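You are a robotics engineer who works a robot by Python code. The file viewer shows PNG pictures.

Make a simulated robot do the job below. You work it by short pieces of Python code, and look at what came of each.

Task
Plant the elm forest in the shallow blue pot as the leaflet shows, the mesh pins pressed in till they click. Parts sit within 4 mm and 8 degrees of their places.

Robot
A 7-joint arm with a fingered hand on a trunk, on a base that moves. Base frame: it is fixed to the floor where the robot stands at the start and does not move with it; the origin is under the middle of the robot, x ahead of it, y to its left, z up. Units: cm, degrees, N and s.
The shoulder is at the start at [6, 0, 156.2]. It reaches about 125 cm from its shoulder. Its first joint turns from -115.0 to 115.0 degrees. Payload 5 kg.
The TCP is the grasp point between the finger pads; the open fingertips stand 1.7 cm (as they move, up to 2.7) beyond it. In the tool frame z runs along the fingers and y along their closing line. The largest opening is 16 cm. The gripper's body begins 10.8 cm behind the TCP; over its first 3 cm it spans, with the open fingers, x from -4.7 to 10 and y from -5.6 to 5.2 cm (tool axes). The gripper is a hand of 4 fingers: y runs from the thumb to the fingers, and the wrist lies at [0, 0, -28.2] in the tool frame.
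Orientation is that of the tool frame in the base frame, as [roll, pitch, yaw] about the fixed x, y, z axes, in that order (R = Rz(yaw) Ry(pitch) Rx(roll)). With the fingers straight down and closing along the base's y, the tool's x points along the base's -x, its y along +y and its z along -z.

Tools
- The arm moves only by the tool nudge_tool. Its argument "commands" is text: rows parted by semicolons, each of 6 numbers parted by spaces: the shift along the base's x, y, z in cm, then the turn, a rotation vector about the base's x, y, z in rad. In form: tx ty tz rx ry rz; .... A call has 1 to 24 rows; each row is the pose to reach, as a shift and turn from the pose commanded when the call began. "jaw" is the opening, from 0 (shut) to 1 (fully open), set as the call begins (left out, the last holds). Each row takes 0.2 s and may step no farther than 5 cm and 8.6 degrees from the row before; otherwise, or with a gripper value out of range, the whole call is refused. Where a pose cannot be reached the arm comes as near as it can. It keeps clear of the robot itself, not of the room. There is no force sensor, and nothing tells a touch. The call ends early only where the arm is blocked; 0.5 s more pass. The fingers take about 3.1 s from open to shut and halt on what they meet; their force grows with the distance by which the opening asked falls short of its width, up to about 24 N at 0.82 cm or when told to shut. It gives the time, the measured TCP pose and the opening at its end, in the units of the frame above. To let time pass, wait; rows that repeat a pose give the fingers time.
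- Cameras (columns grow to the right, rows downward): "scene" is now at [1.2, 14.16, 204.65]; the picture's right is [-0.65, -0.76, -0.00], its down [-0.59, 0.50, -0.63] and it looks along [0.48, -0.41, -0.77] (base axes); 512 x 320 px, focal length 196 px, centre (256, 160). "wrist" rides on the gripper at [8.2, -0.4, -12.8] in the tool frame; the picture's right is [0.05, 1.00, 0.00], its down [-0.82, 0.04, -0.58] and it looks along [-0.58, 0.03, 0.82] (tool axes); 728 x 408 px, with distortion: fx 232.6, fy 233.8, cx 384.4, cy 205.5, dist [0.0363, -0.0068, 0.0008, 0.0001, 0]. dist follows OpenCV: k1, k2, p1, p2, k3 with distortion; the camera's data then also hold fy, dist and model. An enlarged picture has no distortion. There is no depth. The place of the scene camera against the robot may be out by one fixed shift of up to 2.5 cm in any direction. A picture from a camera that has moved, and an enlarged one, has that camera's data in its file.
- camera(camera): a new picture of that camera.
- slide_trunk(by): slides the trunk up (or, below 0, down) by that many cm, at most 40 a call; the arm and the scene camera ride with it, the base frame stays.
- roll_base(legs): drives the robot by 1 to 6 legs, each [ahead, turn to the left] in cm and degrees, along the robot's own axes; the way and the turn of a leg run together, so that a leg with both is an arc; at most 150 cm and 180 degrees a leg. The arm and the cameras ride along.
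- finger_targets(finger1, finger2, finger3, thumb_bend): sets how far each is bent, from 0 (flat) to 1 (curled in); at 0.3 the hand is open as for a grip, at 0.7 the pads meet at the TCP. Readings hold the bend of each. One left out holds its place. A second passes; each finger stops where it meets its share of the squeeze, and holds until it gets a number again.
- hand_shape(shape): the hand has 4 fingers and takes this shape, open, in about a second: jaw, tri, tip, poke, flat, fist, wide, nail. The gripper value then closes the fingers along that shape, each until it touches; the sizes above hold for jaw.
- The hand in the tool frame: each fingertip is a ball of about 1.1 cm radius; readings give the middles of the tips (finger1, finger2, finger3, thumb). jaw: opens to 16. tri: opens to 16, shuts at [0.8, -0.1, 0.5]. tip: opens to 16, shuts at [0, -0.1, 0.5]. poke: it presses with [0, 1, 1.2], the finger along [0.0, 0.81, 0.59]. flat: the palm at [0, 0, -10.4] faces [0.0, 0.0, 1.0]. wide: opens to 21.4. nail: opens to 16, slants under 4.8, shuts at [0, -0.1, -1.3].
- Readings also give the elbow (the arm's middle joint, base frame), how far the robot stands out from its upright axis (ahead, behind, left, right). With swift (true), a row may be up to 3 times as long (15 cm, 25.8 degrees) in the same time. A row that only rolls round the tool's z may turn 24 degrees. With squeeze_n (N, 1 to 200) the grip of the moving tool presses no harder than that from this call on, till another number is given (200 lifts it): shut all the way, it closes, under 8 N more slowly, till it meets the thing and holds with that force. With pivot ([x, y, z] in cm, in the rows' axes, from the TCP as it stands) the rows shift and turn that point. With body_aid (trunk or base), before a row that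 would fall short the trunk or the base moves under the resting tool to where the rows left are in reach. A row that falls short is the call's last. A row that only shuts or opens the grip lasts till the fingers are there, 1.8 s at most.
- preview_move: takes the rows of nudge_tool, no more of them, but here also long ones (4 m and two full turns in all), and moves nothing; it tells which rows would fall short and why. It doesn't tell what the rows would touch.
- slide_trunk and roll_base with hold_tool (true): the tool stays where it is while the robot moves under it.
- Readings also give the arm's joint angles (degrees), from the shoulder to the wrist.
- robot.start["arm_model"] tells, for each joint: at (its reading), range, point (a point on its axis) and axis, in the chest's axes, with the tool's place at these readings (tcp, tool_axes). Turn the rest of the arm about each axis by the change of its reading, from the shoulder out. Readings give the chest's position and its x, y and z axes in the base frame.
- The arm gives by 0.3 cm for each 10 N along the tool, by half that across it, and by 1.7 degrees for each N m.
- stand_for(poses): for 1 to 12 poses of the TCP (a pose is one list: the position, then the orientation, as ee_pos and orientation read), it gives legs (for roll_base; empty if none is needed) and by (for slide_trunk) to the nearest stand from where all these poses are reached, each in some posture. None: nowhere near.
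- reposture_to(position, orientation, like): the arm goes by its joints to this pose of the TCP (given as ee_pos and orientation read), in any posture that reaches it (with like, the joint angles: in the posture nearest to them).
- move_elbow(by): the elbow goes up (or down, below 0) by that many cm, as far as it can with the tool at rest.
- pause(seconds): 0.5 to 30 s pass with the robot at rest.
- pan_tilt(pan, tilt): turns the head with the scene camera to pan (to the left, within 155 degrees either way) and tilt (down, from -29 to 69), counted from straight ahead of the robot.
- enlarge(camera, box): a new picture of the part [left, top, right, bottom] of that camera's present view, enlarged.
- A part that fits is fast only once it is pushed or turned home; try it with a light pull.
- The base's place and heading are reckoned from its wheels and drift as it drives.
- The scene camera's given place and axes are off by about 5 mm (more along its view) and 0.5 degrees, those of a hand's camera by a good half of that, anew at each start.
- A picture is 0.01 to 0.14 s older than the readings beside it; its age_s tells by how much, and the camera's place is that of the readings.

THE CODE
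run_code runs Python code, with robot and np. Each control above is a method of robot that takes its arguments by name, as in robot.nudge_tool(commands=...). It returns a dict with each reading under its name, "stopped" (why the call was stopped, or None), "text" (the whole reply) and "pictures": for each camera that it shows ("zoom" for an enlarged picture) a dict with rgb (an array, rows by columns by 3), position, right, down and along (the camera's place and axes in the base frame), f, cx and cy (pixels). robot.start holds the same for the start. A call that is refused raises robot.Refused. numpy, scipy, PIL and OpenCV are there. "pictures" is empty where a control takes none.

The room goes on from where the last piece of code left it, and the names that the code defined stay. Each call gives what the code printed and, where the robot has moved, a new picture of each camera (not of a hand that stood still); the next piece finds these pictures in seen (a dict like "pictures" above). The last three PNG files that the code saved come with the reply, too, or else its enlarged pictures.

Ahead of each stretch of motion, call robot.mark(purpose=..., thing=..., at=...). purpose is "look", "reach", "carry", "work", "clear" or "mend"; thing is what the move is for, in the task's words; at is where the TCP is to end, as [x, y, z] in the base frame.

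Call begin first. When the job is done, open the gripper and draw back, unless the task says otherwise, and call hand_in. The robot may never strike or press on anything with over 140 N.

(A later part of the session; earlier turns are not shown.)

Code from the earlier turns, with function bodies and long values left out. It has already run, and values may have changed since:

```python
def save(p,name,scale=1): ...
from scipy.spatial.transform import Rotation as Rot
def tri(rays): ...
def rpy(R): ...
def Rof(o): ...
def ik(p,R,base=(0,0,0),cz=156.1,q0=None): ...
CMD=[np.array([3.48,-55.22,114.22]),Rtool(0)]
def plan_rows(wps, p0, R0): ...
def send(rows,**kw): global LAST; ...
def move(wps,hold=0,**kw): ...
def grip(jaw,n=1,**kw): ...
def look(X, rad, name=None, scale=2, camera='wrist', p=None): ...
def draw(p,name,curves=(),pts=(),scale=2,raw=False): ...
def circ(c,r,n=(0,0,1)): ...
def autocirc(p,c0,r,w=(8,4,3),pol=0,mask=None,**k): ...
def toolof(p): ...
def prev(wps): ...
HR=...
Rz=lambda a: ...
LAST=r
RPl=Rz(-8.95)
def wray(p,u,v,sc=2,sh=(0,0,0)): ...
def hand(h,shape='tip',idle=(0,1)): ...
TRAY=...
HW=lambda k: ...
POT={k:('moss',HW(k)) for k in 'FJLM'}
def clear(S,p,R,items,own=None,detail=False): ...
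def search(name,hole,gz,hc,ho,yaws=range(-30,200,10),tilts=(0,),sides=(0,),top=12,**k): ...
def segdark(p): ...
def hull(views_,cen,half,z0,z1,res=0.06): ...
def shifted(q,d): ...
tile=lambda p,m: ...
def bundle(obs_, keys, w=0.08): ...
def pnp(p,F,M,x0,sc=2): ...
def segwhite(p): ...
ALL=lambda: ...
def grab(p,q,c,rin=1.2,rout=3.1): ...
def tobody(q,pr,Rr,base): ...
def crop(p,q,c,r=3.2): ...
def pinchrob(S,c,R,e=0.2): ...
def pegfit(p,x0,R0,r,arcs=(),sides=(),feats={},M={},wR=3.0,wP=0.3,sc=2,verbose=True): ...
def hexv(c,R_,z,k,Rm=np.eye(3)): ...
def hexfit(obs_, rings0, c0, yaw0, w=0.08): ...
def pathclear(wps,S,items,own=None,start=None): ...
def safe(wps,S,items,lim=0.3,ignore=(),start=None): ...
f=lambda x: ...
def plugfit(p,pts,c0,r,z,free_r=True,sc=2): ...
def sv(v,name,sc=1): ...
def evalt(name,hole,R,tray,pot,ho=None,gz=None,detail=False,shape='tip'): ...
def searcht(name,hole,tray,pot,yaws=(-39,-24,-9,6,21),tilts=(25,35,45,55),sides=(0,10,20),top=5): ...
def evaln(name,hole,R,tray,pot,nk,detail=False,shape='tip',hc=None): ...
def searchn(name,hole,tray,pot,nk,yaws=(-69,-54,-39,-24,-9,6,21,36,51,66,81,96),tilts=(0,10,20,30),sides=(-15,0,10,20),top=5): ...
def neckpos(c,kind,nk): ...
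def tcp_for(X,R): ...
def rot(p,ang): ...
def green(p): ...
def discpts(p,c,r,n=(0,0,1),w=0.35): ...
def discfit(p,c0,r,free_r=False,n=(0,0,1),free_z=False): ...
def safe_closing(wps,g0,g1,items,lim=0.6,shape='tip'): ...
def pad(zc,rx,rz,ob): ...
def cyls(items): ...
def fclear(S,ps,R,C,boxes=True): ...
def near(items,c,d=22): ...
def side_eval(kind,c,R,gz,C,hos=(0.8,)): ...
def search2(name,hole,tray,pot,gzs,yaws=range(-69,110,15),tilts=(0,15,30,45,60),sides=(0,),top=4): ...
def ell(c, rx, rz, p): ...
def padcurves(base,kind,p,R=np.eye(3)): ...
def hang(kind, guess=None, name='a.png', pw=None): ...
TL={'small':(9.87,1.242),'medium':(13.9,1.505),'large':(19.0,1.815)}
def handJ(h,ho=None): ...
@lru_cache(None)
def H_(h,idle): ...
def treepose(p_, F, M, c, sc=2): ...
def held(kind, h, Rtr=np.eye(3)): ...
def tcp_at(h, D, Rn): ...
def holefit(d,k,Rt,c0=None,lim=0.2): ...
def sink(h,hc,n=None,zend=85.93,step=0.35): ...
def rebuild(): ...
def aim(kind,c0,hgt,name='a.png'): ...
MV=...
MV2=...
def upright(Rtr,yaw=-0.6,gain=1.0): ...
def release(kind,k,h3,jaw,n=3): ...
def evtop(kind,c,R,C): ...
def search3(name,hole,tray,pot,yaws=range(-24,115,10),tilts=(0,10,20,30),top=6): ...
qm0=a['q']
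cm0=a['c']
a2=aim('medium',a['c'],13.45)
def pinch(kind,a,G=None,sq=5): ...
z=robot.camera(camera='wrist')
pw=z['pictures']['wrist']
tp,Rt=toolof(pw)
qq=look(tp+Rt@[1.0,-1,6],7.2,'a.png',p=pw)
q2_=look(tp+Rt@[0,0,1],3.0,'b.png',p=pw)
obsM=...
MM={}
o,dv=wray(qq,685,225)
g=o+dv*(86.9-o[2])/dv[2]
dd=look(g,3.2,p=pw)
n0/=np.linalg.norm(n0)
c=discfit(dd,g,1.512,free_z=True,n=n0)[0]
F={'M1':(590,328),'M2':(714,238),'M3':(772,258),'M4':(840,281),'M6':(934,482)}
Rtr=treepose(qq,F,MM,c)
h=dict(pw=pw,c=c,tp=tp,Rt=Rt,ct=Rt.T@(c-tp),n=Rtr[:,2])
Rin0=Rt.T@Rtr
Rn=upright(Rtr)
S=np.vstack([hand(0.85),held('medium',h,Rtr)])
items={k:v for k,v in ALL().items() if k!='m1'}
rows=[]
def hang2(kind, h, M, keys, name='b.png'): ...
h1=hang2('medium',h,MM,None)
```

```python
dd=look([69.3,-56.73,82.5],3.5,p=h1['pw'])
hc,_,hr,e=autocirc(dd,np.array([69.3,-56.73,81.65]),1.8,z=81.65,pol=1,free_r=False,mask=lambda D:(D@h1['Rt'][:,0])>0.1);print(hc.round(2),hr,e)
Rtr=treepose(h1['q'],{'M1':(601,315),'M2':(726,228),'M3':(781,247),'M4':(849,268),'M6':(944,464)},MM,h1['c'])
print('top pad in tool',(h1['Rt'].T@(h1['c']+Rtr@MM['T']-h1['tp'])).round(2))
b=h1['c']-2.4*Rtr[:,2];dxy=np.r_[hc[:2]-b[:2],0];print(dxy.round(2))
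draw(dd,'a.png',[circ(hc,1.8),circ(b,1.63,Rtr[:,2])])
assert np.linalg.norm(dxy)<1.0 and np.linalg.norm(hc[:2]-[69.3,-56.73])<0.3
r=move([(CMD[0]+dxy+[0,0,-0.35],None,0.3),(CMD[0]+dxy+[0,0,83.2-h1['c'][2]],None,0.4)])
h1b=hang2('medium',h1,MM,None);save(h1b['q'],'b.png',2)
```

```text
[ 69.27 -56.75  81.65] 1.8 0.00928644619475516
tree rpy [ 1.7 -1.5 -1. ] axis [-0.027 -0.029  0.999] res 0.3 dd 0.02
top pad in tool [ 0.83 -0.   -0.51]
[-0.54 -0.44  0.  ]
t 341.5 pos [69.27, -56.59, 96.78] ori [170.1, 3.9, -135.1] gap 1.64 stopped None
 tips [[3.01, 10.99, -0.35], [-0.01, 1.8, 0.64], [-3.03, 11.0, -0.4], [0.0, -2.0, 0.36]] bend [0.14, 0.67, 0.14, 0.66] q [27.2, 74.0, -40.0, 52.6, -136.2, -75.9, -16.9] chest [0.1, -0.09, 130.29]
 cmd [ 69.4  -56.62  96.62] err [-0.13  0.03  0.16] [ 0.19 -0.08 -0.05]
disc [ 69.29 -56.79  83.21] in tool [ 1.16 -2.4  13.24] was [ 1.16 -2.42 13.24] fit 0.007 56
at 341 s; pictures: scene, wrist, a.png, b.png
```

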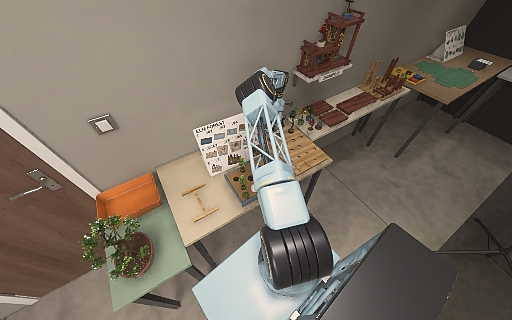

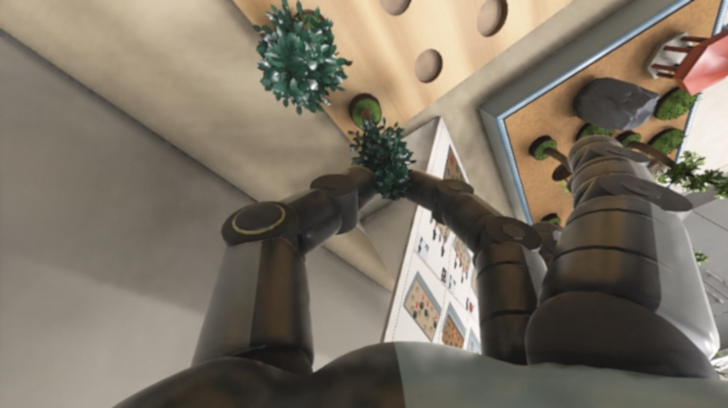

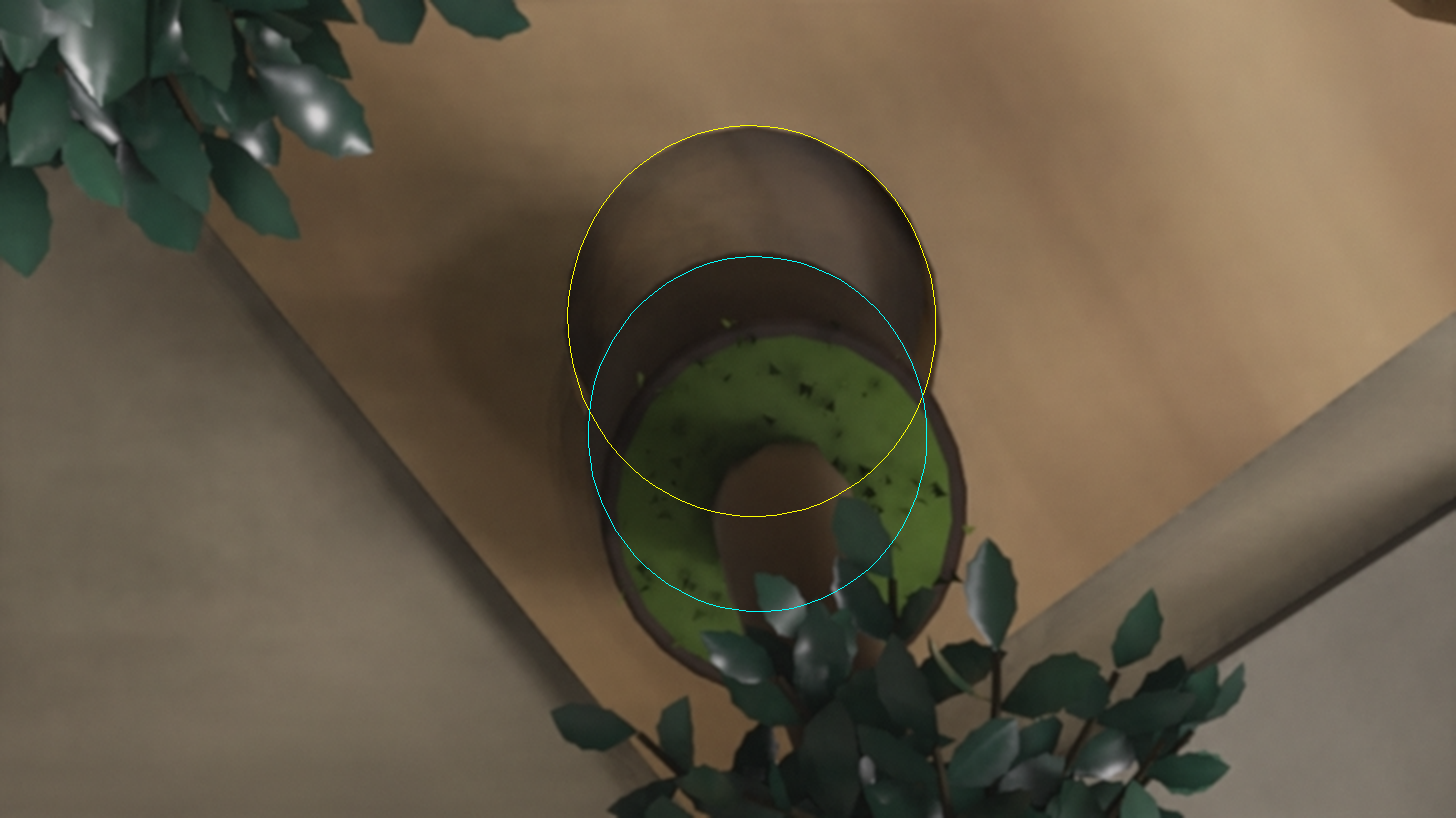

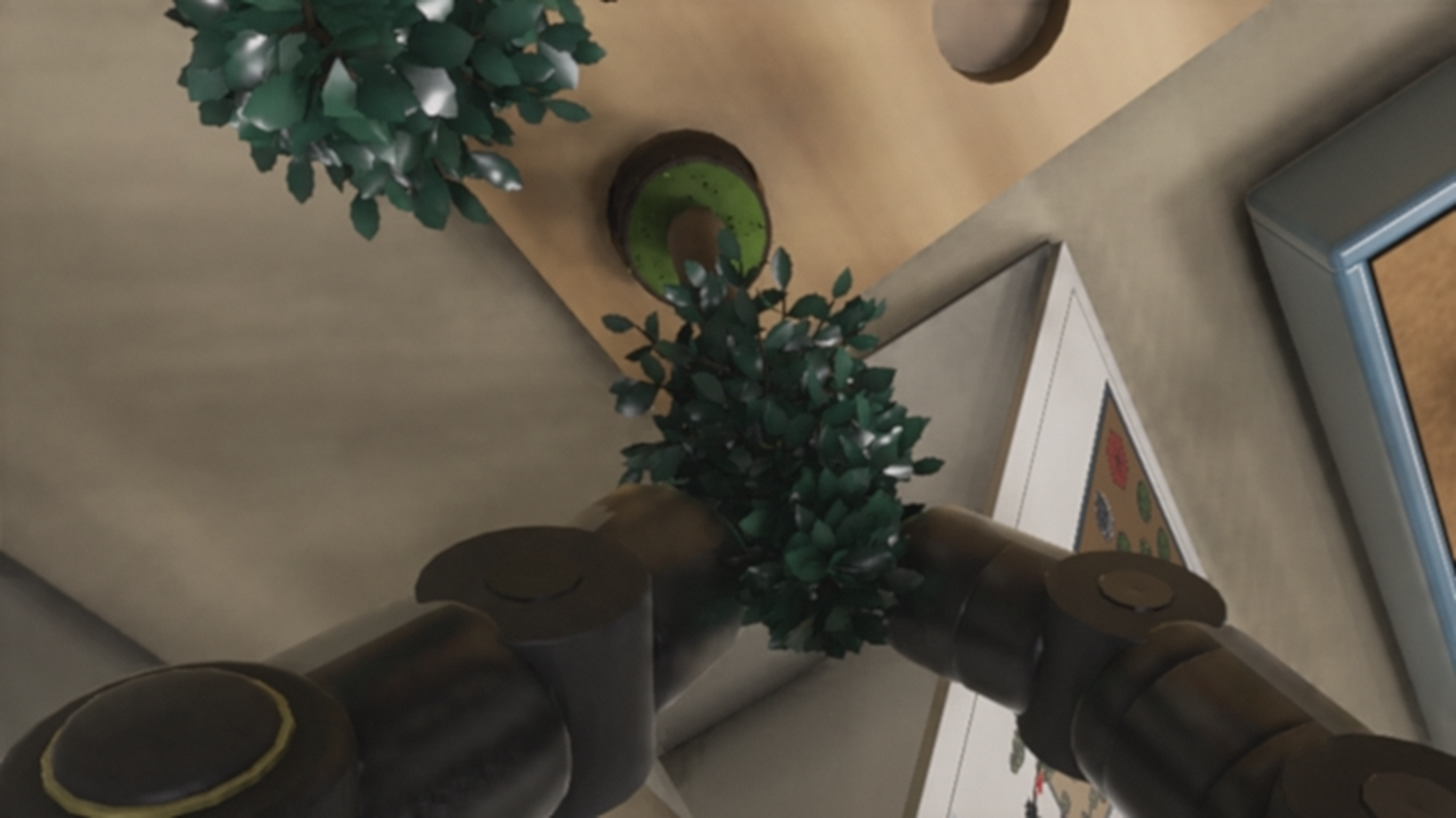

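```python
Rtr=treepose(h1b['q'],{'M1':(601,317),'M2':(726,228),'M3':(780,247),'M4':(849,268),'M6':(944,464)},MM,h1b['c'])
ft=np.array([[0.0,1.76,0.6],[0,-2.04,0.39]])
BALL=[Rtr.T@(h1b['tp']+h1b['Rt']@t-h1b['c']) for t in ft];print('balls in tree frame',[ (RPl.T@b_).round(2) for b_ in BALL])
r=grip(0.21,n=3)
pw=robot.camera(camera='wrist')['pictures']['wrist'];tp,Rt=toolof(pw)
d=look(h1b['c'],3.3,p=pw);c=discfit(d,h1b['c'],1.512,free_z=True)[0];print(c.round(2))
q=look(c+[0,0,7.4],7.26,p=pw)
print('top pad in tool',(Rt.T@(c+MM['T']-tp)).round(2),'neck mid height now',round((tp+Rt@[0,-0.14,0.5]-c)[2],2))
draw(q,'a.png',[circ(c,1.512)],[c+MM[k] for k in MM])
```

```text
tree rpy [ 1.6 -1.7 -0.7] axis [-0.03  -0.028  0.999] res 0.28 dd 0.01
balls in tree frame [array([-1.1 ,  1.77, 13.19]), array([ 1.98, -0.43, 12.74])]
t 343.4 pos [69.44, -56.58, 96.65] ori [170.1, 4.0, -135.2] gap 3.48 stopped None
 tips [[3.03, 12.18, -1.21], [0.08, 2.7, 0.6], [-3.03, 12.57, -1.47], [0.04, -3.04, 0.38]] bend [0.03, 0.62, 0.01, 0.61] q [27.2, 74.0, -40.0, 52.8, -136.2, -75.7, -17.0] chest [0.13, -0.11, 130.28]
 cmd [ 69.4  -56.62  96.62] err [0.04 0.04 0.03] [ 0.26 -0.15 -0.15]
[ 69.28 -56.54  83.16]
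top pad in tool [ 0.07  0.05 -0.54] neck mid height now 12.92
at 343 s; pictures: scene, wrist, a.png
```

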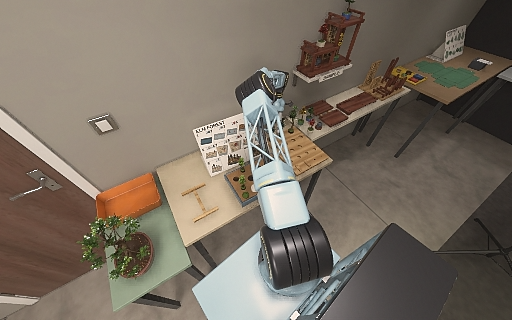

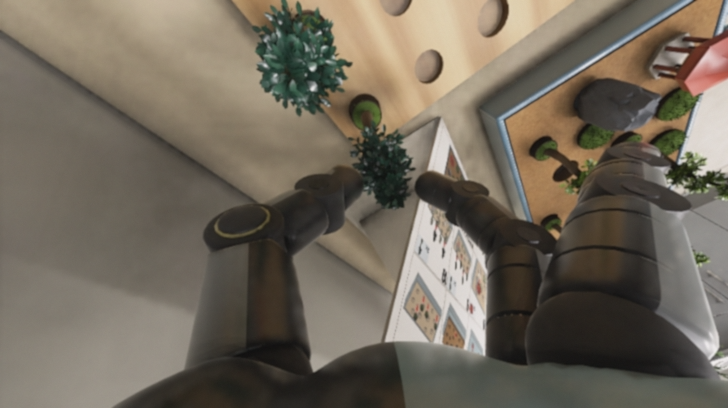

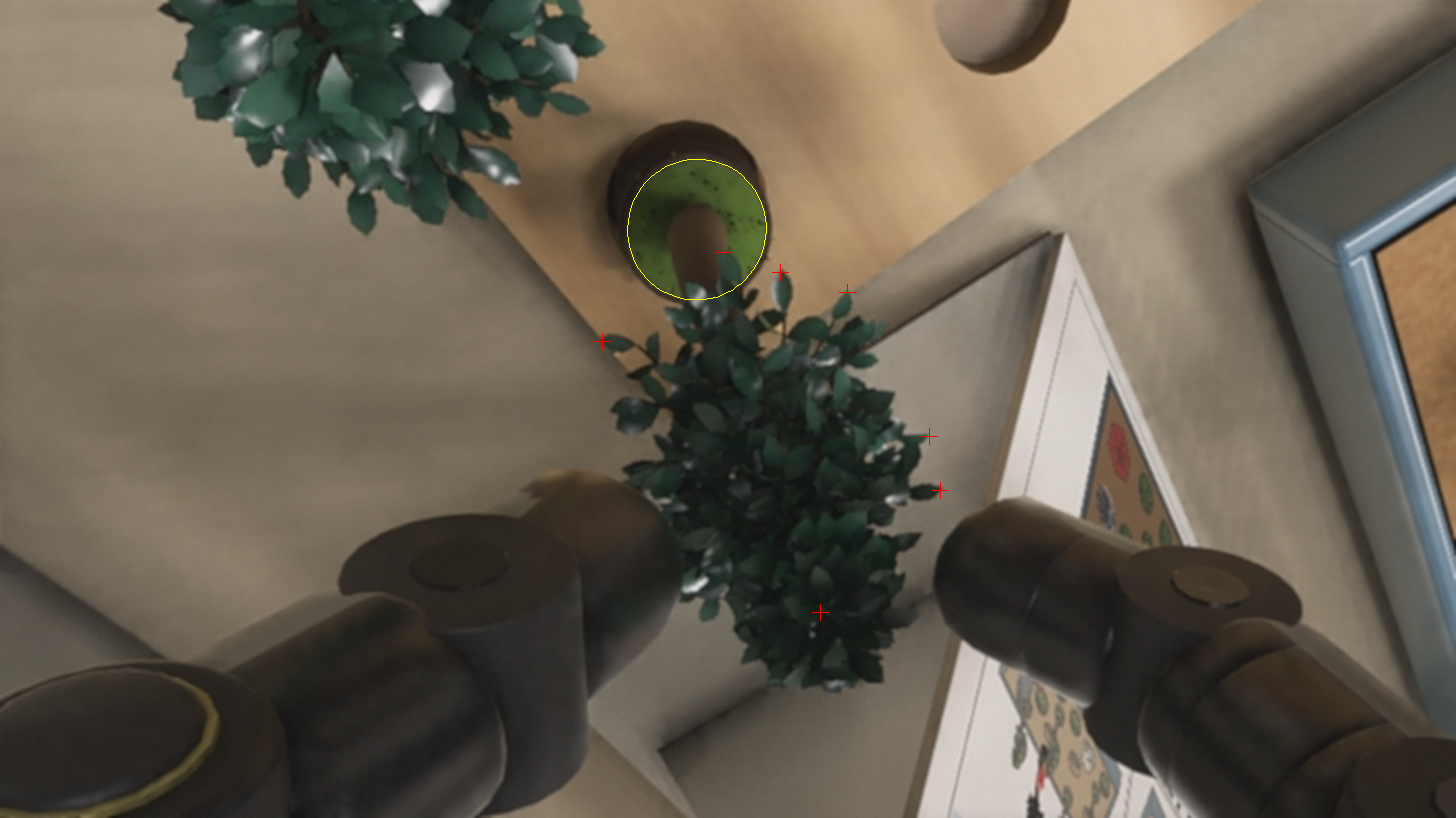

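```python
a3=dict(c=c)
G=CMD[0]+[0,0,0.15]-0.05*Rt[:,0]
r=send([(G,CMD[1])]*9,jaw=0.0,squeeze_n=5)
hg=dict(c=c,tp=tp,Rt=Rt,ct=Rt.T@(c-tp-[0,0,0.15]),n=np.array([0,0,1.]))
h=hang2('medium',hg,MM,None)
draw(h['q'],'a.png',[circ(h['c'],1.512)],[h['c']+MM[k] for k in MM])
```

```text
t 345.6 pos [69.48, -56.38, 96.74] ori [170.1, 4.0, -135.2] gap 1.76 stopped None
 tips [[3.07, 10.25, 0.08], [-0.03, 1.75, 0.61], [-2.96, 10.1, 0.12], [0.0, -2.1, 0.37]] bend [0.21, 0.66, 0.22, 0.65] q [27.1, 73.9, -40.0, 52.8, -136.2, -75.8, -16.9] chest [0.13, -0.12, 130.28]
 cmd [ 69.44 -56.58  96.78] err [ 0.04  0.2  -0.04] [ 0.26 -0.15 -0.15]
disc [ 69.13 -56.51  83.11] in tool [ 1.16 -2.25 13.31] was [ 1.01 -2.41 13.33] fit 0.009 60
at 346 s; pictures: scene, wrist, a.png
```

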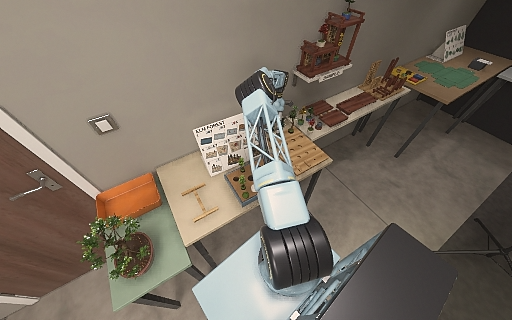

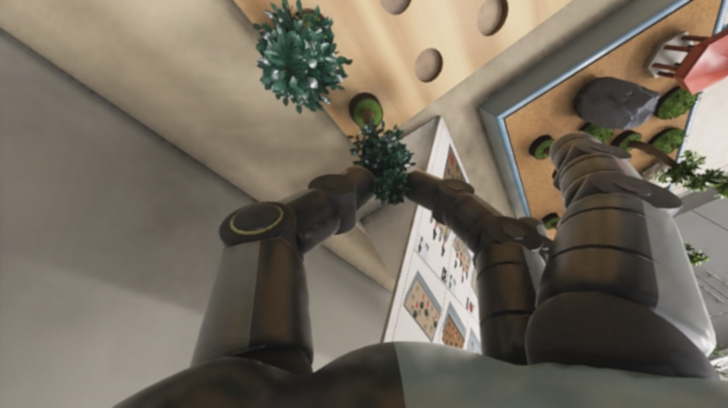

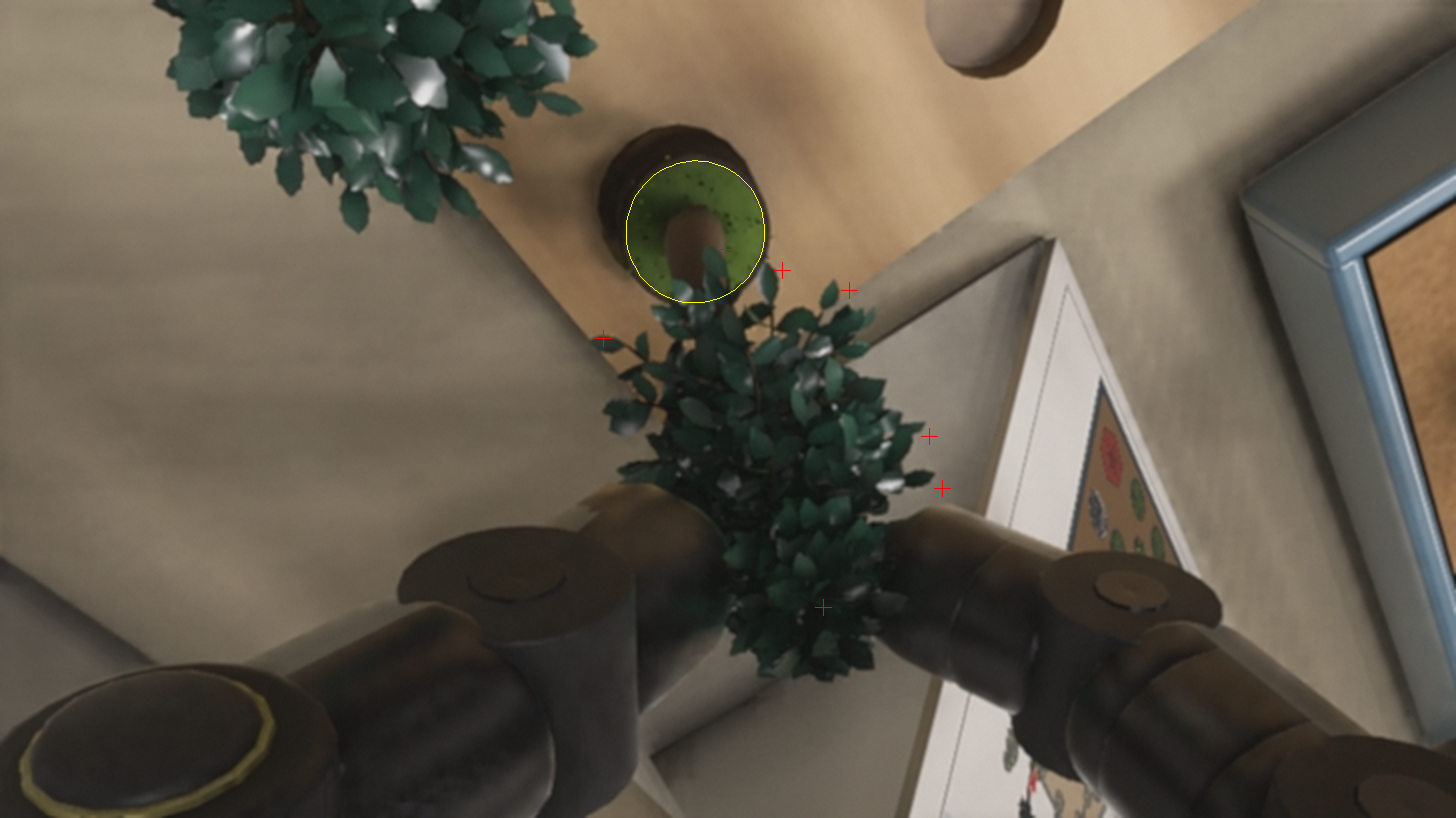

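```python
Rtr=treepose(h['q'],{'M1':(589,341),'M2':(708,247),'M3':(767,264),'M4':(835,281),'M6':(935,476)},MM,h['c'])
print('top pad in tool',(h['Rt'].T@(h['c']+Rtr@MM['T']-h['tp'])).round(2));h['n']=Rtr[:,2];Rin0=h['Rt'].T@Rtr
robot.mark(purpose='carry',thing='medium tree',at=list(HW('C')+[0,0,14.5]))
r=move([(CMD[0]+[0,0,1.5],None,0.25),(CMD[0]+[0,0,2.4],None,0.3)])
save(robot.camera(camera='wrist')['pictures']['wrist'],'b.png',2)
h1=hang2('medium',h,MM,None)
draw(h1['q'],'a.png',[circ(h1['c'],1.512,h1['n'])],[h1['c']+h1['Rt']@Rin0@MM[k] for k in MM])
```

```text
tree rpy [1.  0.2 3.1] axis [ 0.005 -0.018  1.   ] res 0.29 dd -0.04
top pad in tool [ 0.38 -0.04 -0.47]
t 347.7 pos [69.42, -56.62, 99.23] ori [170.2, 4.0, -135.2] gap 1.76 stopped None
 tips [[2.97, 10.01, 0.2], [-0.03, 1.75, 0.61], [-2.96, 10.14, 0.22], [0.0, -2.1, 0.37]] bend [0.23, 0.66, 0.22, 0.65] q [27.3, 72.1, -39.5, 52.9, -137.6, -76.9, -16.4] chest [0.12, -0.12, 130.31]
 cmd [ 69.44 -56.58  99.18] err [-0.02 -0.04  0.05] [ 0.19 -0.22 -0.15]
disc [ 69.2  -56.65  85.52] in tool [ 1.13 -2.26 13.35] was [ 1.16 -2.25 13.31] fit 0.005 60
at 348 s; pictures: scene, wrist, b.png, a.png
```

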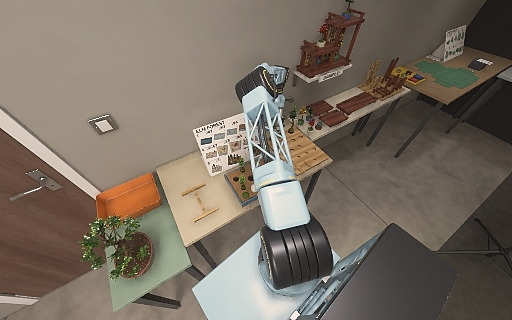

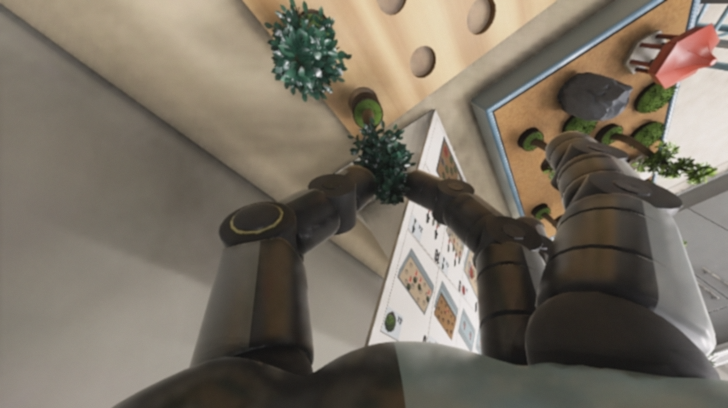

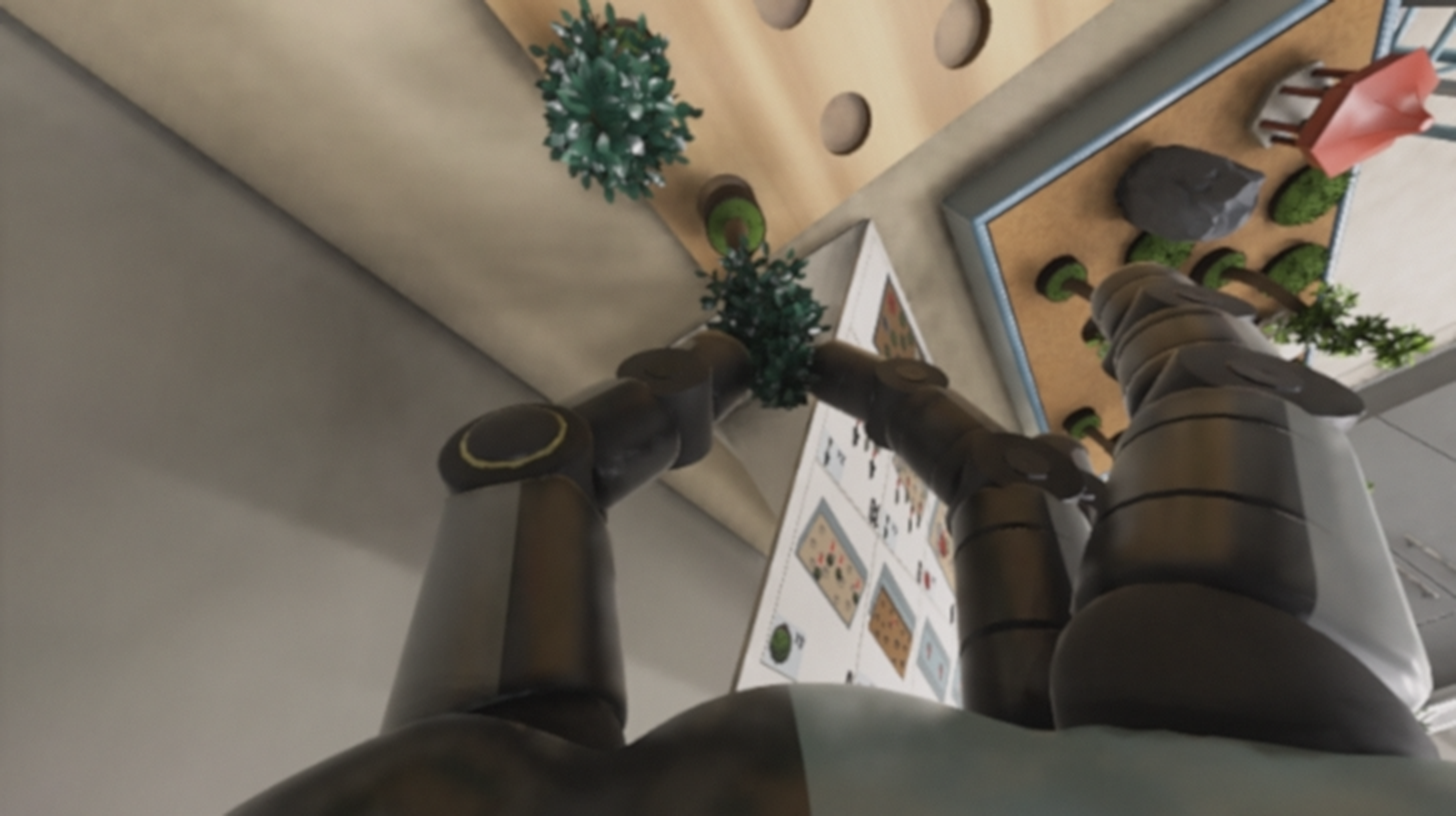

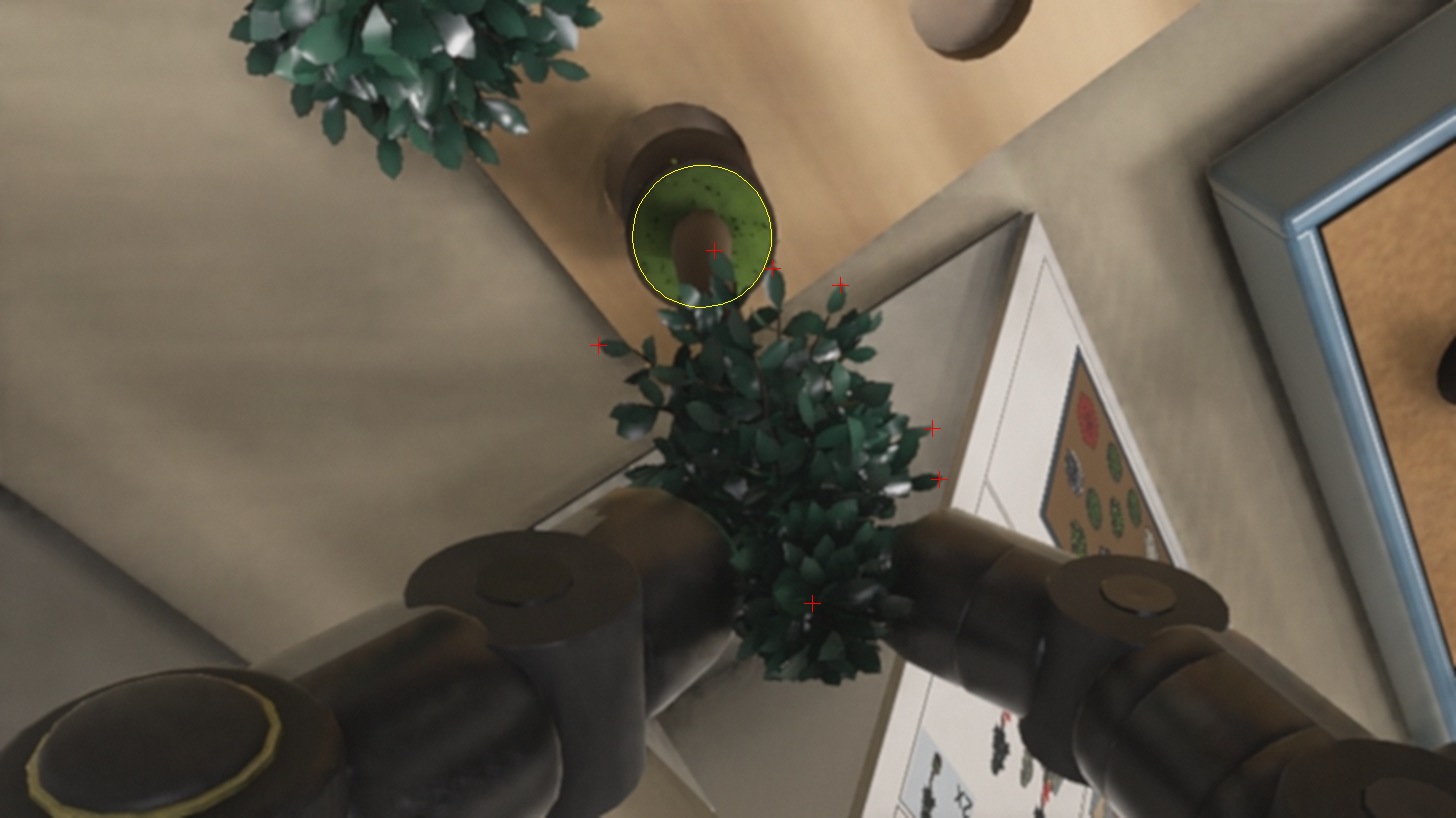

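```python
h=h1;Rtr=h['Rt']@Rin0
Rn=upright(Rtr);print(rpy(Rn).round(1))
S=np.vstack([hand(0.85),held('medium',h,Rtr)])
items={k:v for k,v in ALL().items() if k!='m1'}
D=HW('C')+[0,0,3.3]
wps=[(tcp_at(h,[68.5,-56.4,86.4],Rn),None,0.9,0.8),(tcp_at(h,[62.3,-52.0,89.3],Rn),None,2.0,3.0),(tcp_at(h,[61.3,-37.5,89.4],Rn),Rn,2.5,3.5),(tcp_at(h,[54.0,-27.5,89.4],Rn),Rn,2.5,3.0),(tcp_at(h,[54.8,-20.3,89.2],Rn),Rn,2.0,2.0),(tcp_at(h,D,Rn),Rn,1.0)]
safe(wps,S,items,0.5)
prev(wps)
```

```text
[ 170.9    3.2 -138.7]
24 rows [('pot', (0.65, 7, 23)), ('leaf', (1.15, 7, 4)), ('B', (1.28, 7, 11)), ('tray', (1.42, 7, 0)), ('A', (2.17, 7, 18))]
24 every row is in reach
fingertips at the last pose, as now bent (base frame): [[48.7, -11.5, 103.1], [56.3, -15.5, 101.6], [53.1, -7.5, 103.5], [58.9, -18.4, 101.2]]
at 348 s; pictures: scene, wrist
```

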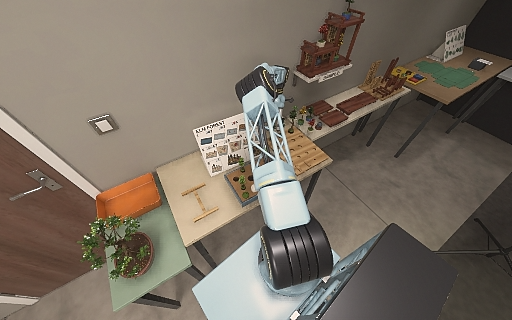

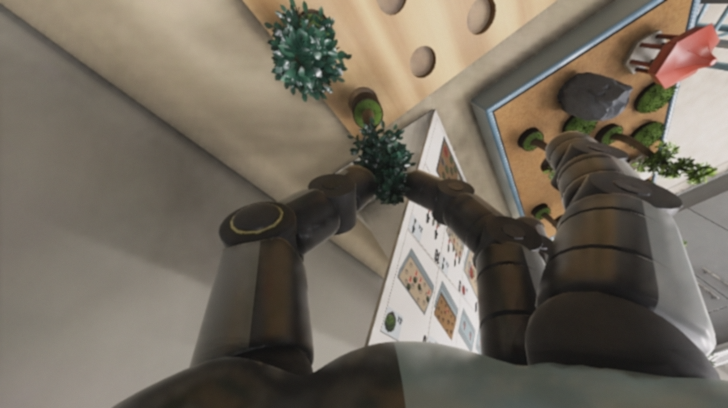

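```python
wps=[(tcp_at(h,[68.5,-56.5,86.4],Rn),None,1.0,0.8),(tcp_at(h,[61.6,-53.5,89.3],Rn),None,2.2,3.0),(tcp_at(h,[62.6,-36.0,89.4],Rn),Rn,2.8,3.5),(tcp_at(h,[53.8,-27.8,89.4],Rn),Rn,2.7,3.0),(tcp_at(h,[54.6,-20.3,89.2],Rn),Rn,2.2,2.0),(tcp_at(h,D,Rn),Rn,1.1)]
safe(wps,S,items,0.5)
assert len(plan_rows(wps,*CMD))<=24
r=move(wps)
h2=hang2('medium',h,MM,None)
dd=look(HW('C')+[0,0,1.5],3.5,p=h2['pw'])
hc=holefit(dd,'C',h2['Rt'])
R2=h2['Rt']@Rin0
draw(dd,'a.png',[circ(h2['c'],1.512),circ(h2['c']-2.45*R2[:,2],1.63),circ(hc,HR['C'])])
draw(h2['q'],'b.png',[],[h2['c']+R2@MM[k] for k in MM]);print(rpy(R2).round(1))
```

```text
23 rows [('pot', (0.65, 7, 22)), ('tray', (1.45, 7, 0)), ('leaf', (1.57, 7, 4)), ('B', (2.05, 7, 10)), ('A', (2.23, 7, 15))]
t 352.8 pos [57.44, -16.85, 101.9] ori [170.8, 3.4, -138.8] gap 1.76 stopped None
 tips [[2.97, 10.01, 0.2], [-0.03, 1.75, 0.61], [-3.05, 10.02, 0.22], [-0.07, -2.16, 0.25]] bend [0.23, 0.66, 0.22, 0.65] q [-10.2, 42.7, -40.2, 117.3, -132.0, -46.9, -14.3] chest [0.11, -0.09, 130.28]
 cmd [ 57.59 -16.95 101.95] err [-0.15  0.1  -0.05] [ 0.25 -0.07 -0.11]
disc [ 57.39 -16.99  88.37] in tool [ 1.05 -2.28 13.27] was [ 1.13 -2.26 13.35] fit 0.006 58
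hole [ 57.45 -17.05  85.  ] vs model [0.09 0.18 0.  ] 0.007
[ 0.2  0.2 -0.6]
at 353 s; pictures: scene, wrist, a.png, b.png
```

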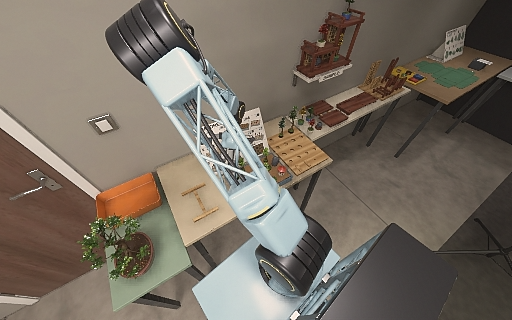

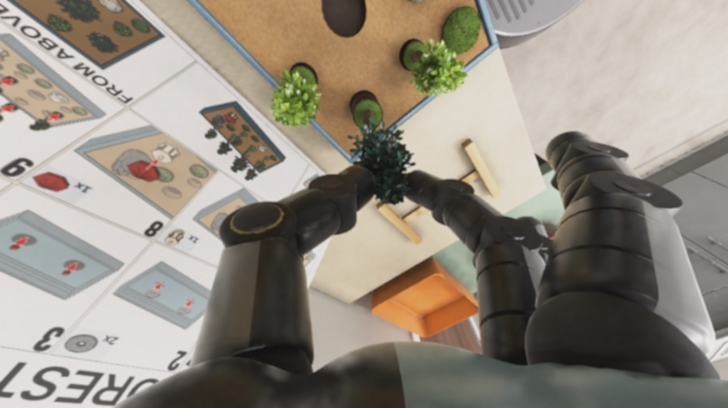

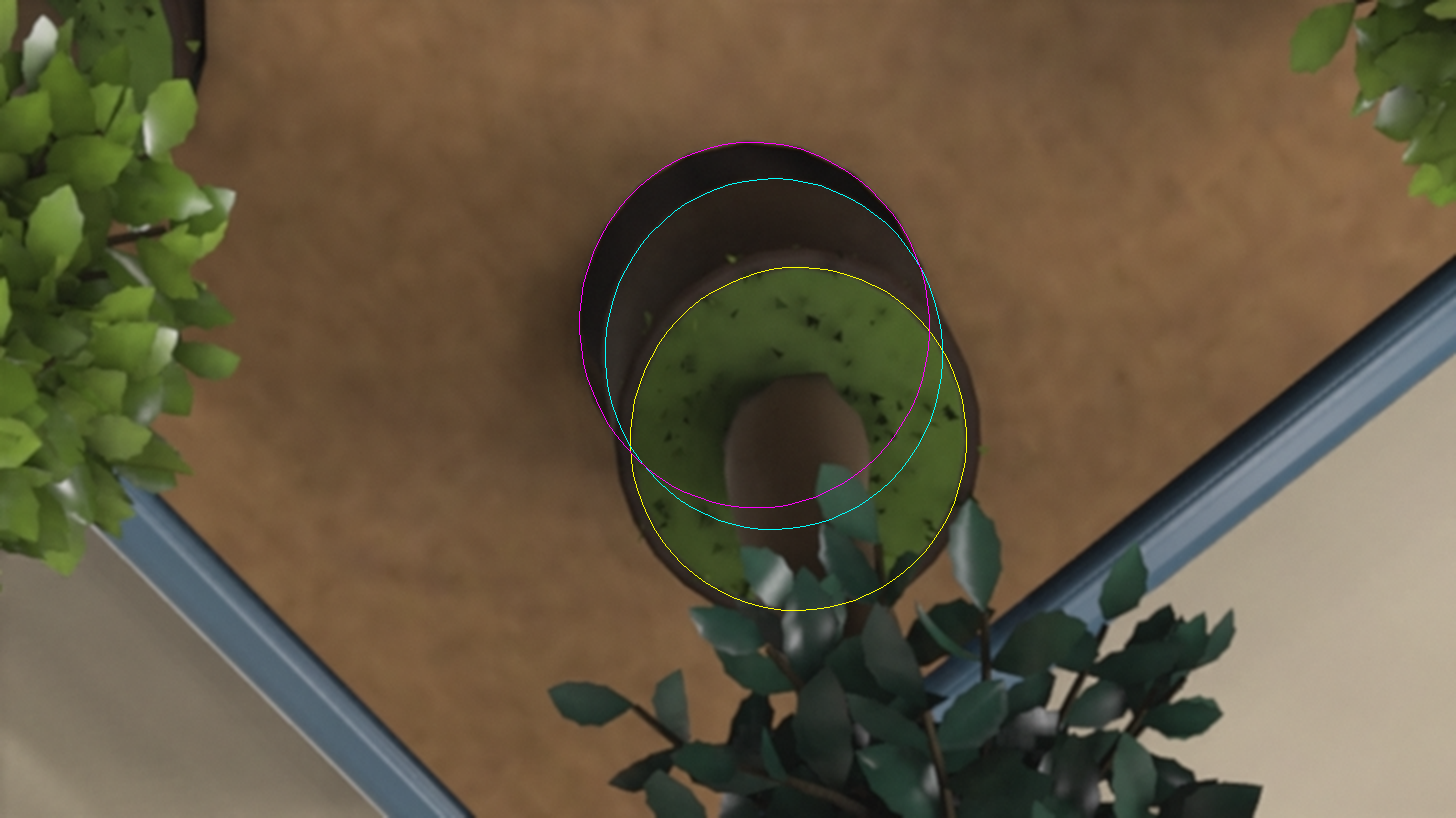

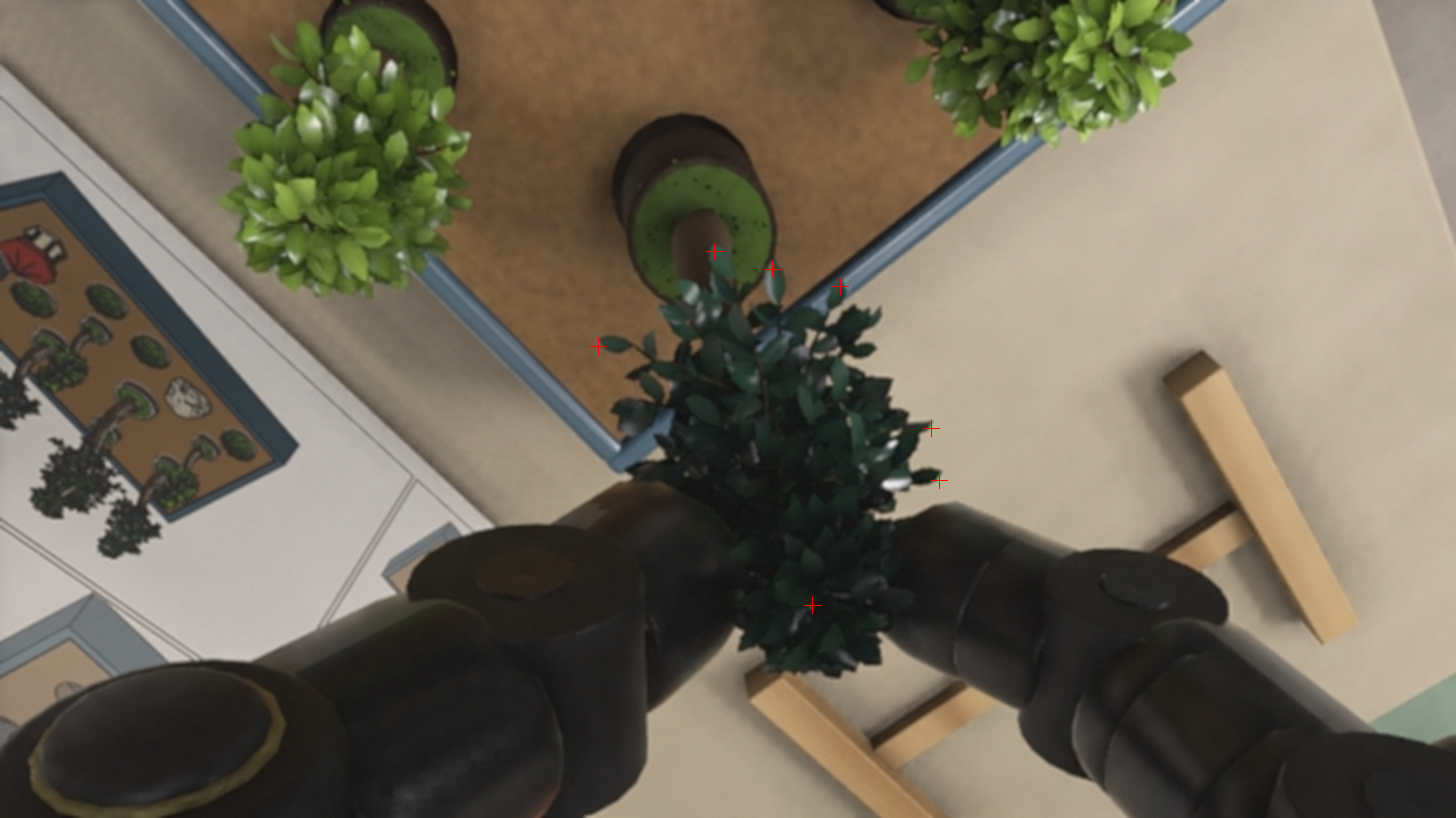

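```python
h2['n']=R2[:,2]
r=move(sink(h2,hc,[0.0,-0.005,1],zend=85.92))
h3=hang2('medium',h2,MM,None)
assert np.linalg.norm((h3['ct']-h2['ct'])[:2])<0.3 and h3['c'][2]<86.2
cC,qC,pw=release('medium','C',h3,0.26)
draw(qC,'a.png',[],[cC+Rz(-0.6)@MM[k] for k in MM])
```

```text
corr [ 0.06 -0.08  0.  ] down -2.45
t 354.8 pos [57.67, -16.85, 99.47] ori [170.8, 3.4, -138.8] gap 1.76 stopped None
 tips [[2.97, 10.01, 0.2], [-0.03, 1.75, 0.61], [-3.05, 10.02, 0.22], [-0.07, -2.16, 0.25]] bend [0.23, 0.66, 0.22, 0.65] q [-8.8, 44.9, -38.4, 117.0, -129.8, -45.3, -16.1] chest [0.12, -0.08, 130.28]
 cmd [ 57.65 -17.03  99.5 ] err [ 0.02  0.18 -0.03] [ 0.25 -0.07 -0.11]
disc [ 57.46 -17.13  85.91] in tool [ 1.04 -2.28 13.32] was [ 1.05 -2.28 13.27] fit 0.006 57
t 356.9 pos [57.67, -16.86, 99.49] ori [170.8, 3.4, -138.8] gap 4.13 stopped None
 tips [[2.98, 12.32, -1.51], [0.02, 3.1, 0.74], [-2.92, 12.42, -1.52], [0.03, -3.37, 0.46]] bend [0.03, 0.6, 0.02, 0.59] q [-8.9, 44.9, -38.4, 117.0, -129.8, -45.3, -16.1] chest [0.12, -0.09, 130.27]
 cmd [ 57.65 -17.03  99.5 ] err [ 0.02  0.17 -0.01] [ 0.25 -0.07 -0.11]
disc [ 57.34 -17.03  85.84]
hole [ 57.39 -17.2   85.  ] vs model [0.03 0.03 0.  ] 0.008
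at 357 s; pictures: scene, wrist, a.png
```

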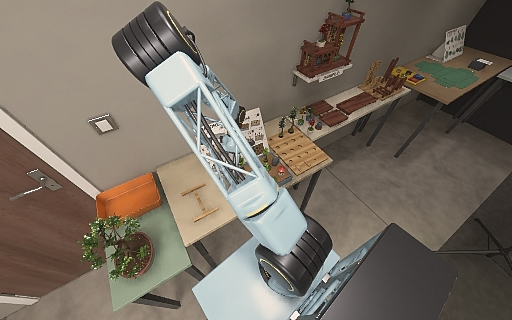

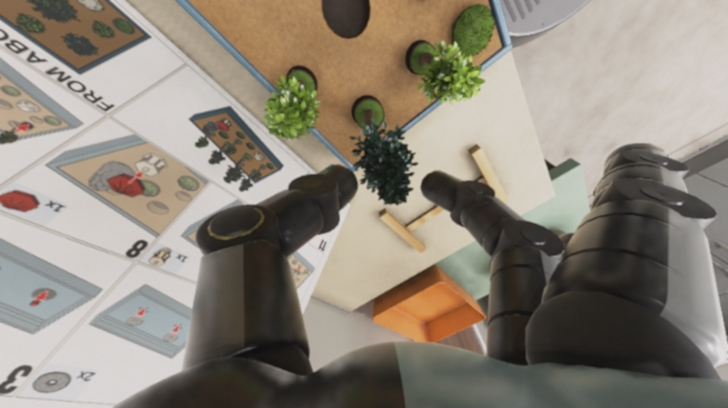

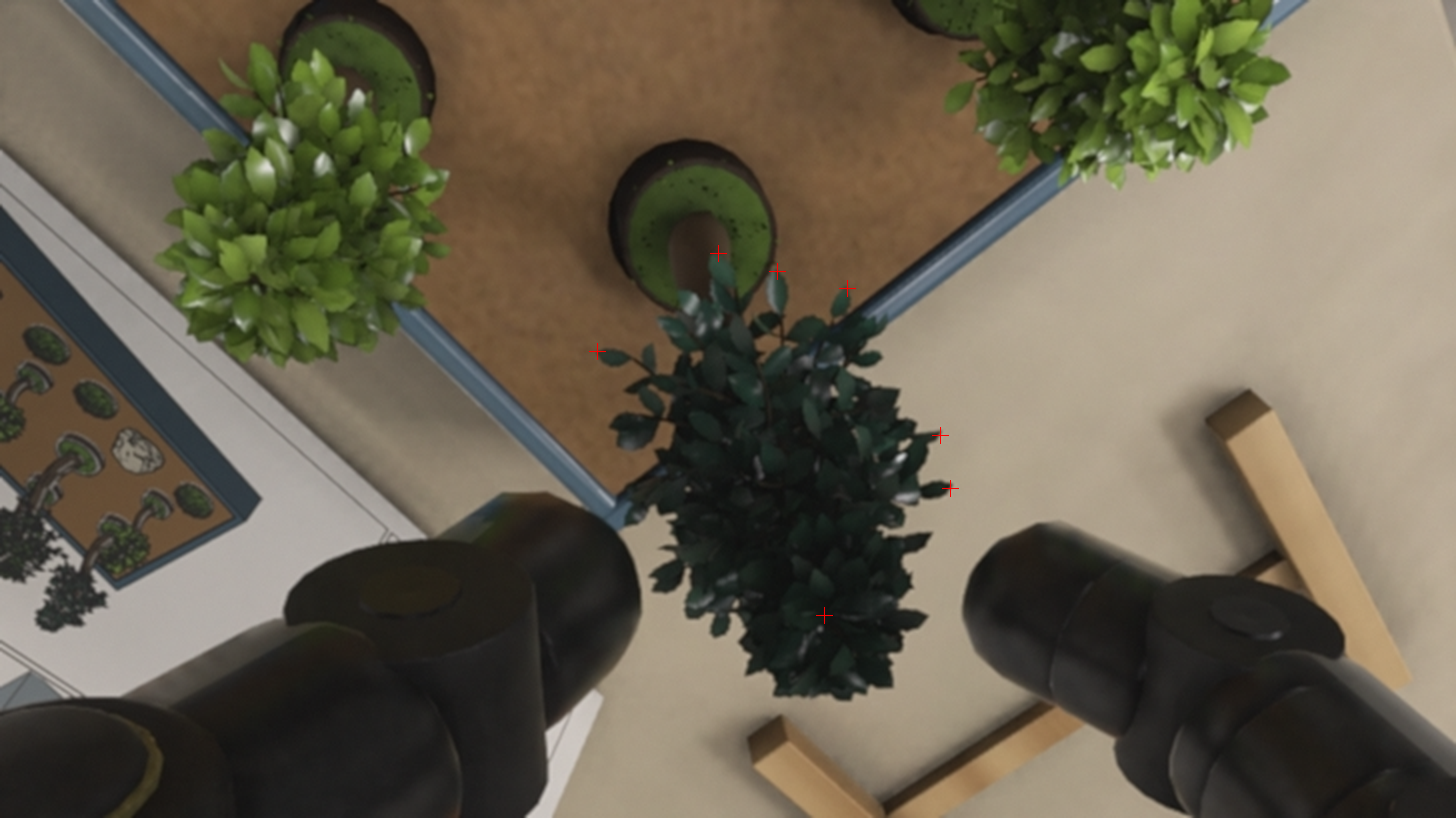

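```python
POT['C']=('medium',HW('C')-[0,0,0.6]);del TRAY['m1']
Rq=Rof([170.1,4.0,-135.2]);DT=np.array([1.06,-2.49,13.33])
So=hand(2.05,'tip',(0,));Sc=hand(0.85)
B={k:v for k,v in ALL().items() if k!='m2'}
for nm,c_ in (('pick',np.r_[TRAY['m2'][1][:2],83.1]),('place',HW('D')+[0,0,0.9])):
    G=c_-Rq@DT
    print(nm,G.round(2),[clear(So,G+[0,0,z],Rq,B,None,True)[:2] for z in (0,3.5)],clear(Sc,G,Rq,B,None,True)[:2])
    for z in (0,4,7): q_,e=ik(G+[0,0,z],Rq,cz=130.28);print(q_.round(0),round(e,2))
G=np.r_[TRAY['m2'][1][:2],83.1]-Rq@DT
w1=[(CMD[0]+0.2*CMD[1][:,1]+[0,0,1.0],None,1.0),(CMD[0]+0.2*CMD[1][:,1]+[0,0,4.2],None,1.6)]
wps=[(np.array([62.5,-42,104.0]),Rq,4.5,4.0),(G+[-1.5,4.0,5.3],Rq,3.5,2.0),(G+[0,0,3.5],Rq,1.5)]
pathclear(w1,So,ALL());pathclear(wps,So,ALL(),start=[w1[-1][0],CMD[1]]);prev(w1+wps+[(G,None,1.0)])
```

```text
pick [ 68.12 -64.46  96.7 ] [[(2.27, 'big', 1), (9.99, 'leaf', 3)], [(2.87, 'big', 1), (11.47, 'leaf', 3)]] [(2.18, 'big', 1), (8.39, 'leaf', 3)]
[  40.   80.  -26.   32. -150.  -82.  -11.] 0.01
[  40.   77.  -26.   33. -151.  -84.  -11.] 0.0
[  40.   75.  -27.   33. -151.  -85.  -10.] 0.0
place [ 54.93 -32.24  99.5 ] [[(3.27, 'B', 1), (3.95, 'I', 2)], [(5.73, 'B', 1), (6.67, 'I', 2)]] [(4.0, 'B', 1), (4.37, 'I', 2)]
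[  16.   45.  -27.  109. -146.  -45.  -20.] 0.0
[  14.   41.  -28.  109. -148.  -48.  -17.] 0.0
[  14.   39.  -29.  109. -150.  -51.  -16.] 0.0
4 rows [('C', (0.72, 1, 1)), ('A', (3.11, 1, 0)), ('H', (4.93, 2, 0)), ('pot', (12.63, 1, 0)), ('I', (15.39, 1, 2))]
15 rows [('m2', (0.95, 1, 13)), ('C', (1.91, 2, 0)), ('big', (2.87, 1, 14)), ('A', (5.16, 1, 0)), ('leaf', (5.87, 1, 8))]
21 every row is in reach
fingertips at the last pose, as now bent (base frame): [[57.4, -58.3, 99.9], [65.9, -62.2, 96.5], [61.6, -54.0, 100.5], [70.4, -66.7, 95.7]]
at 357 s; pictures: scene, wrist
```

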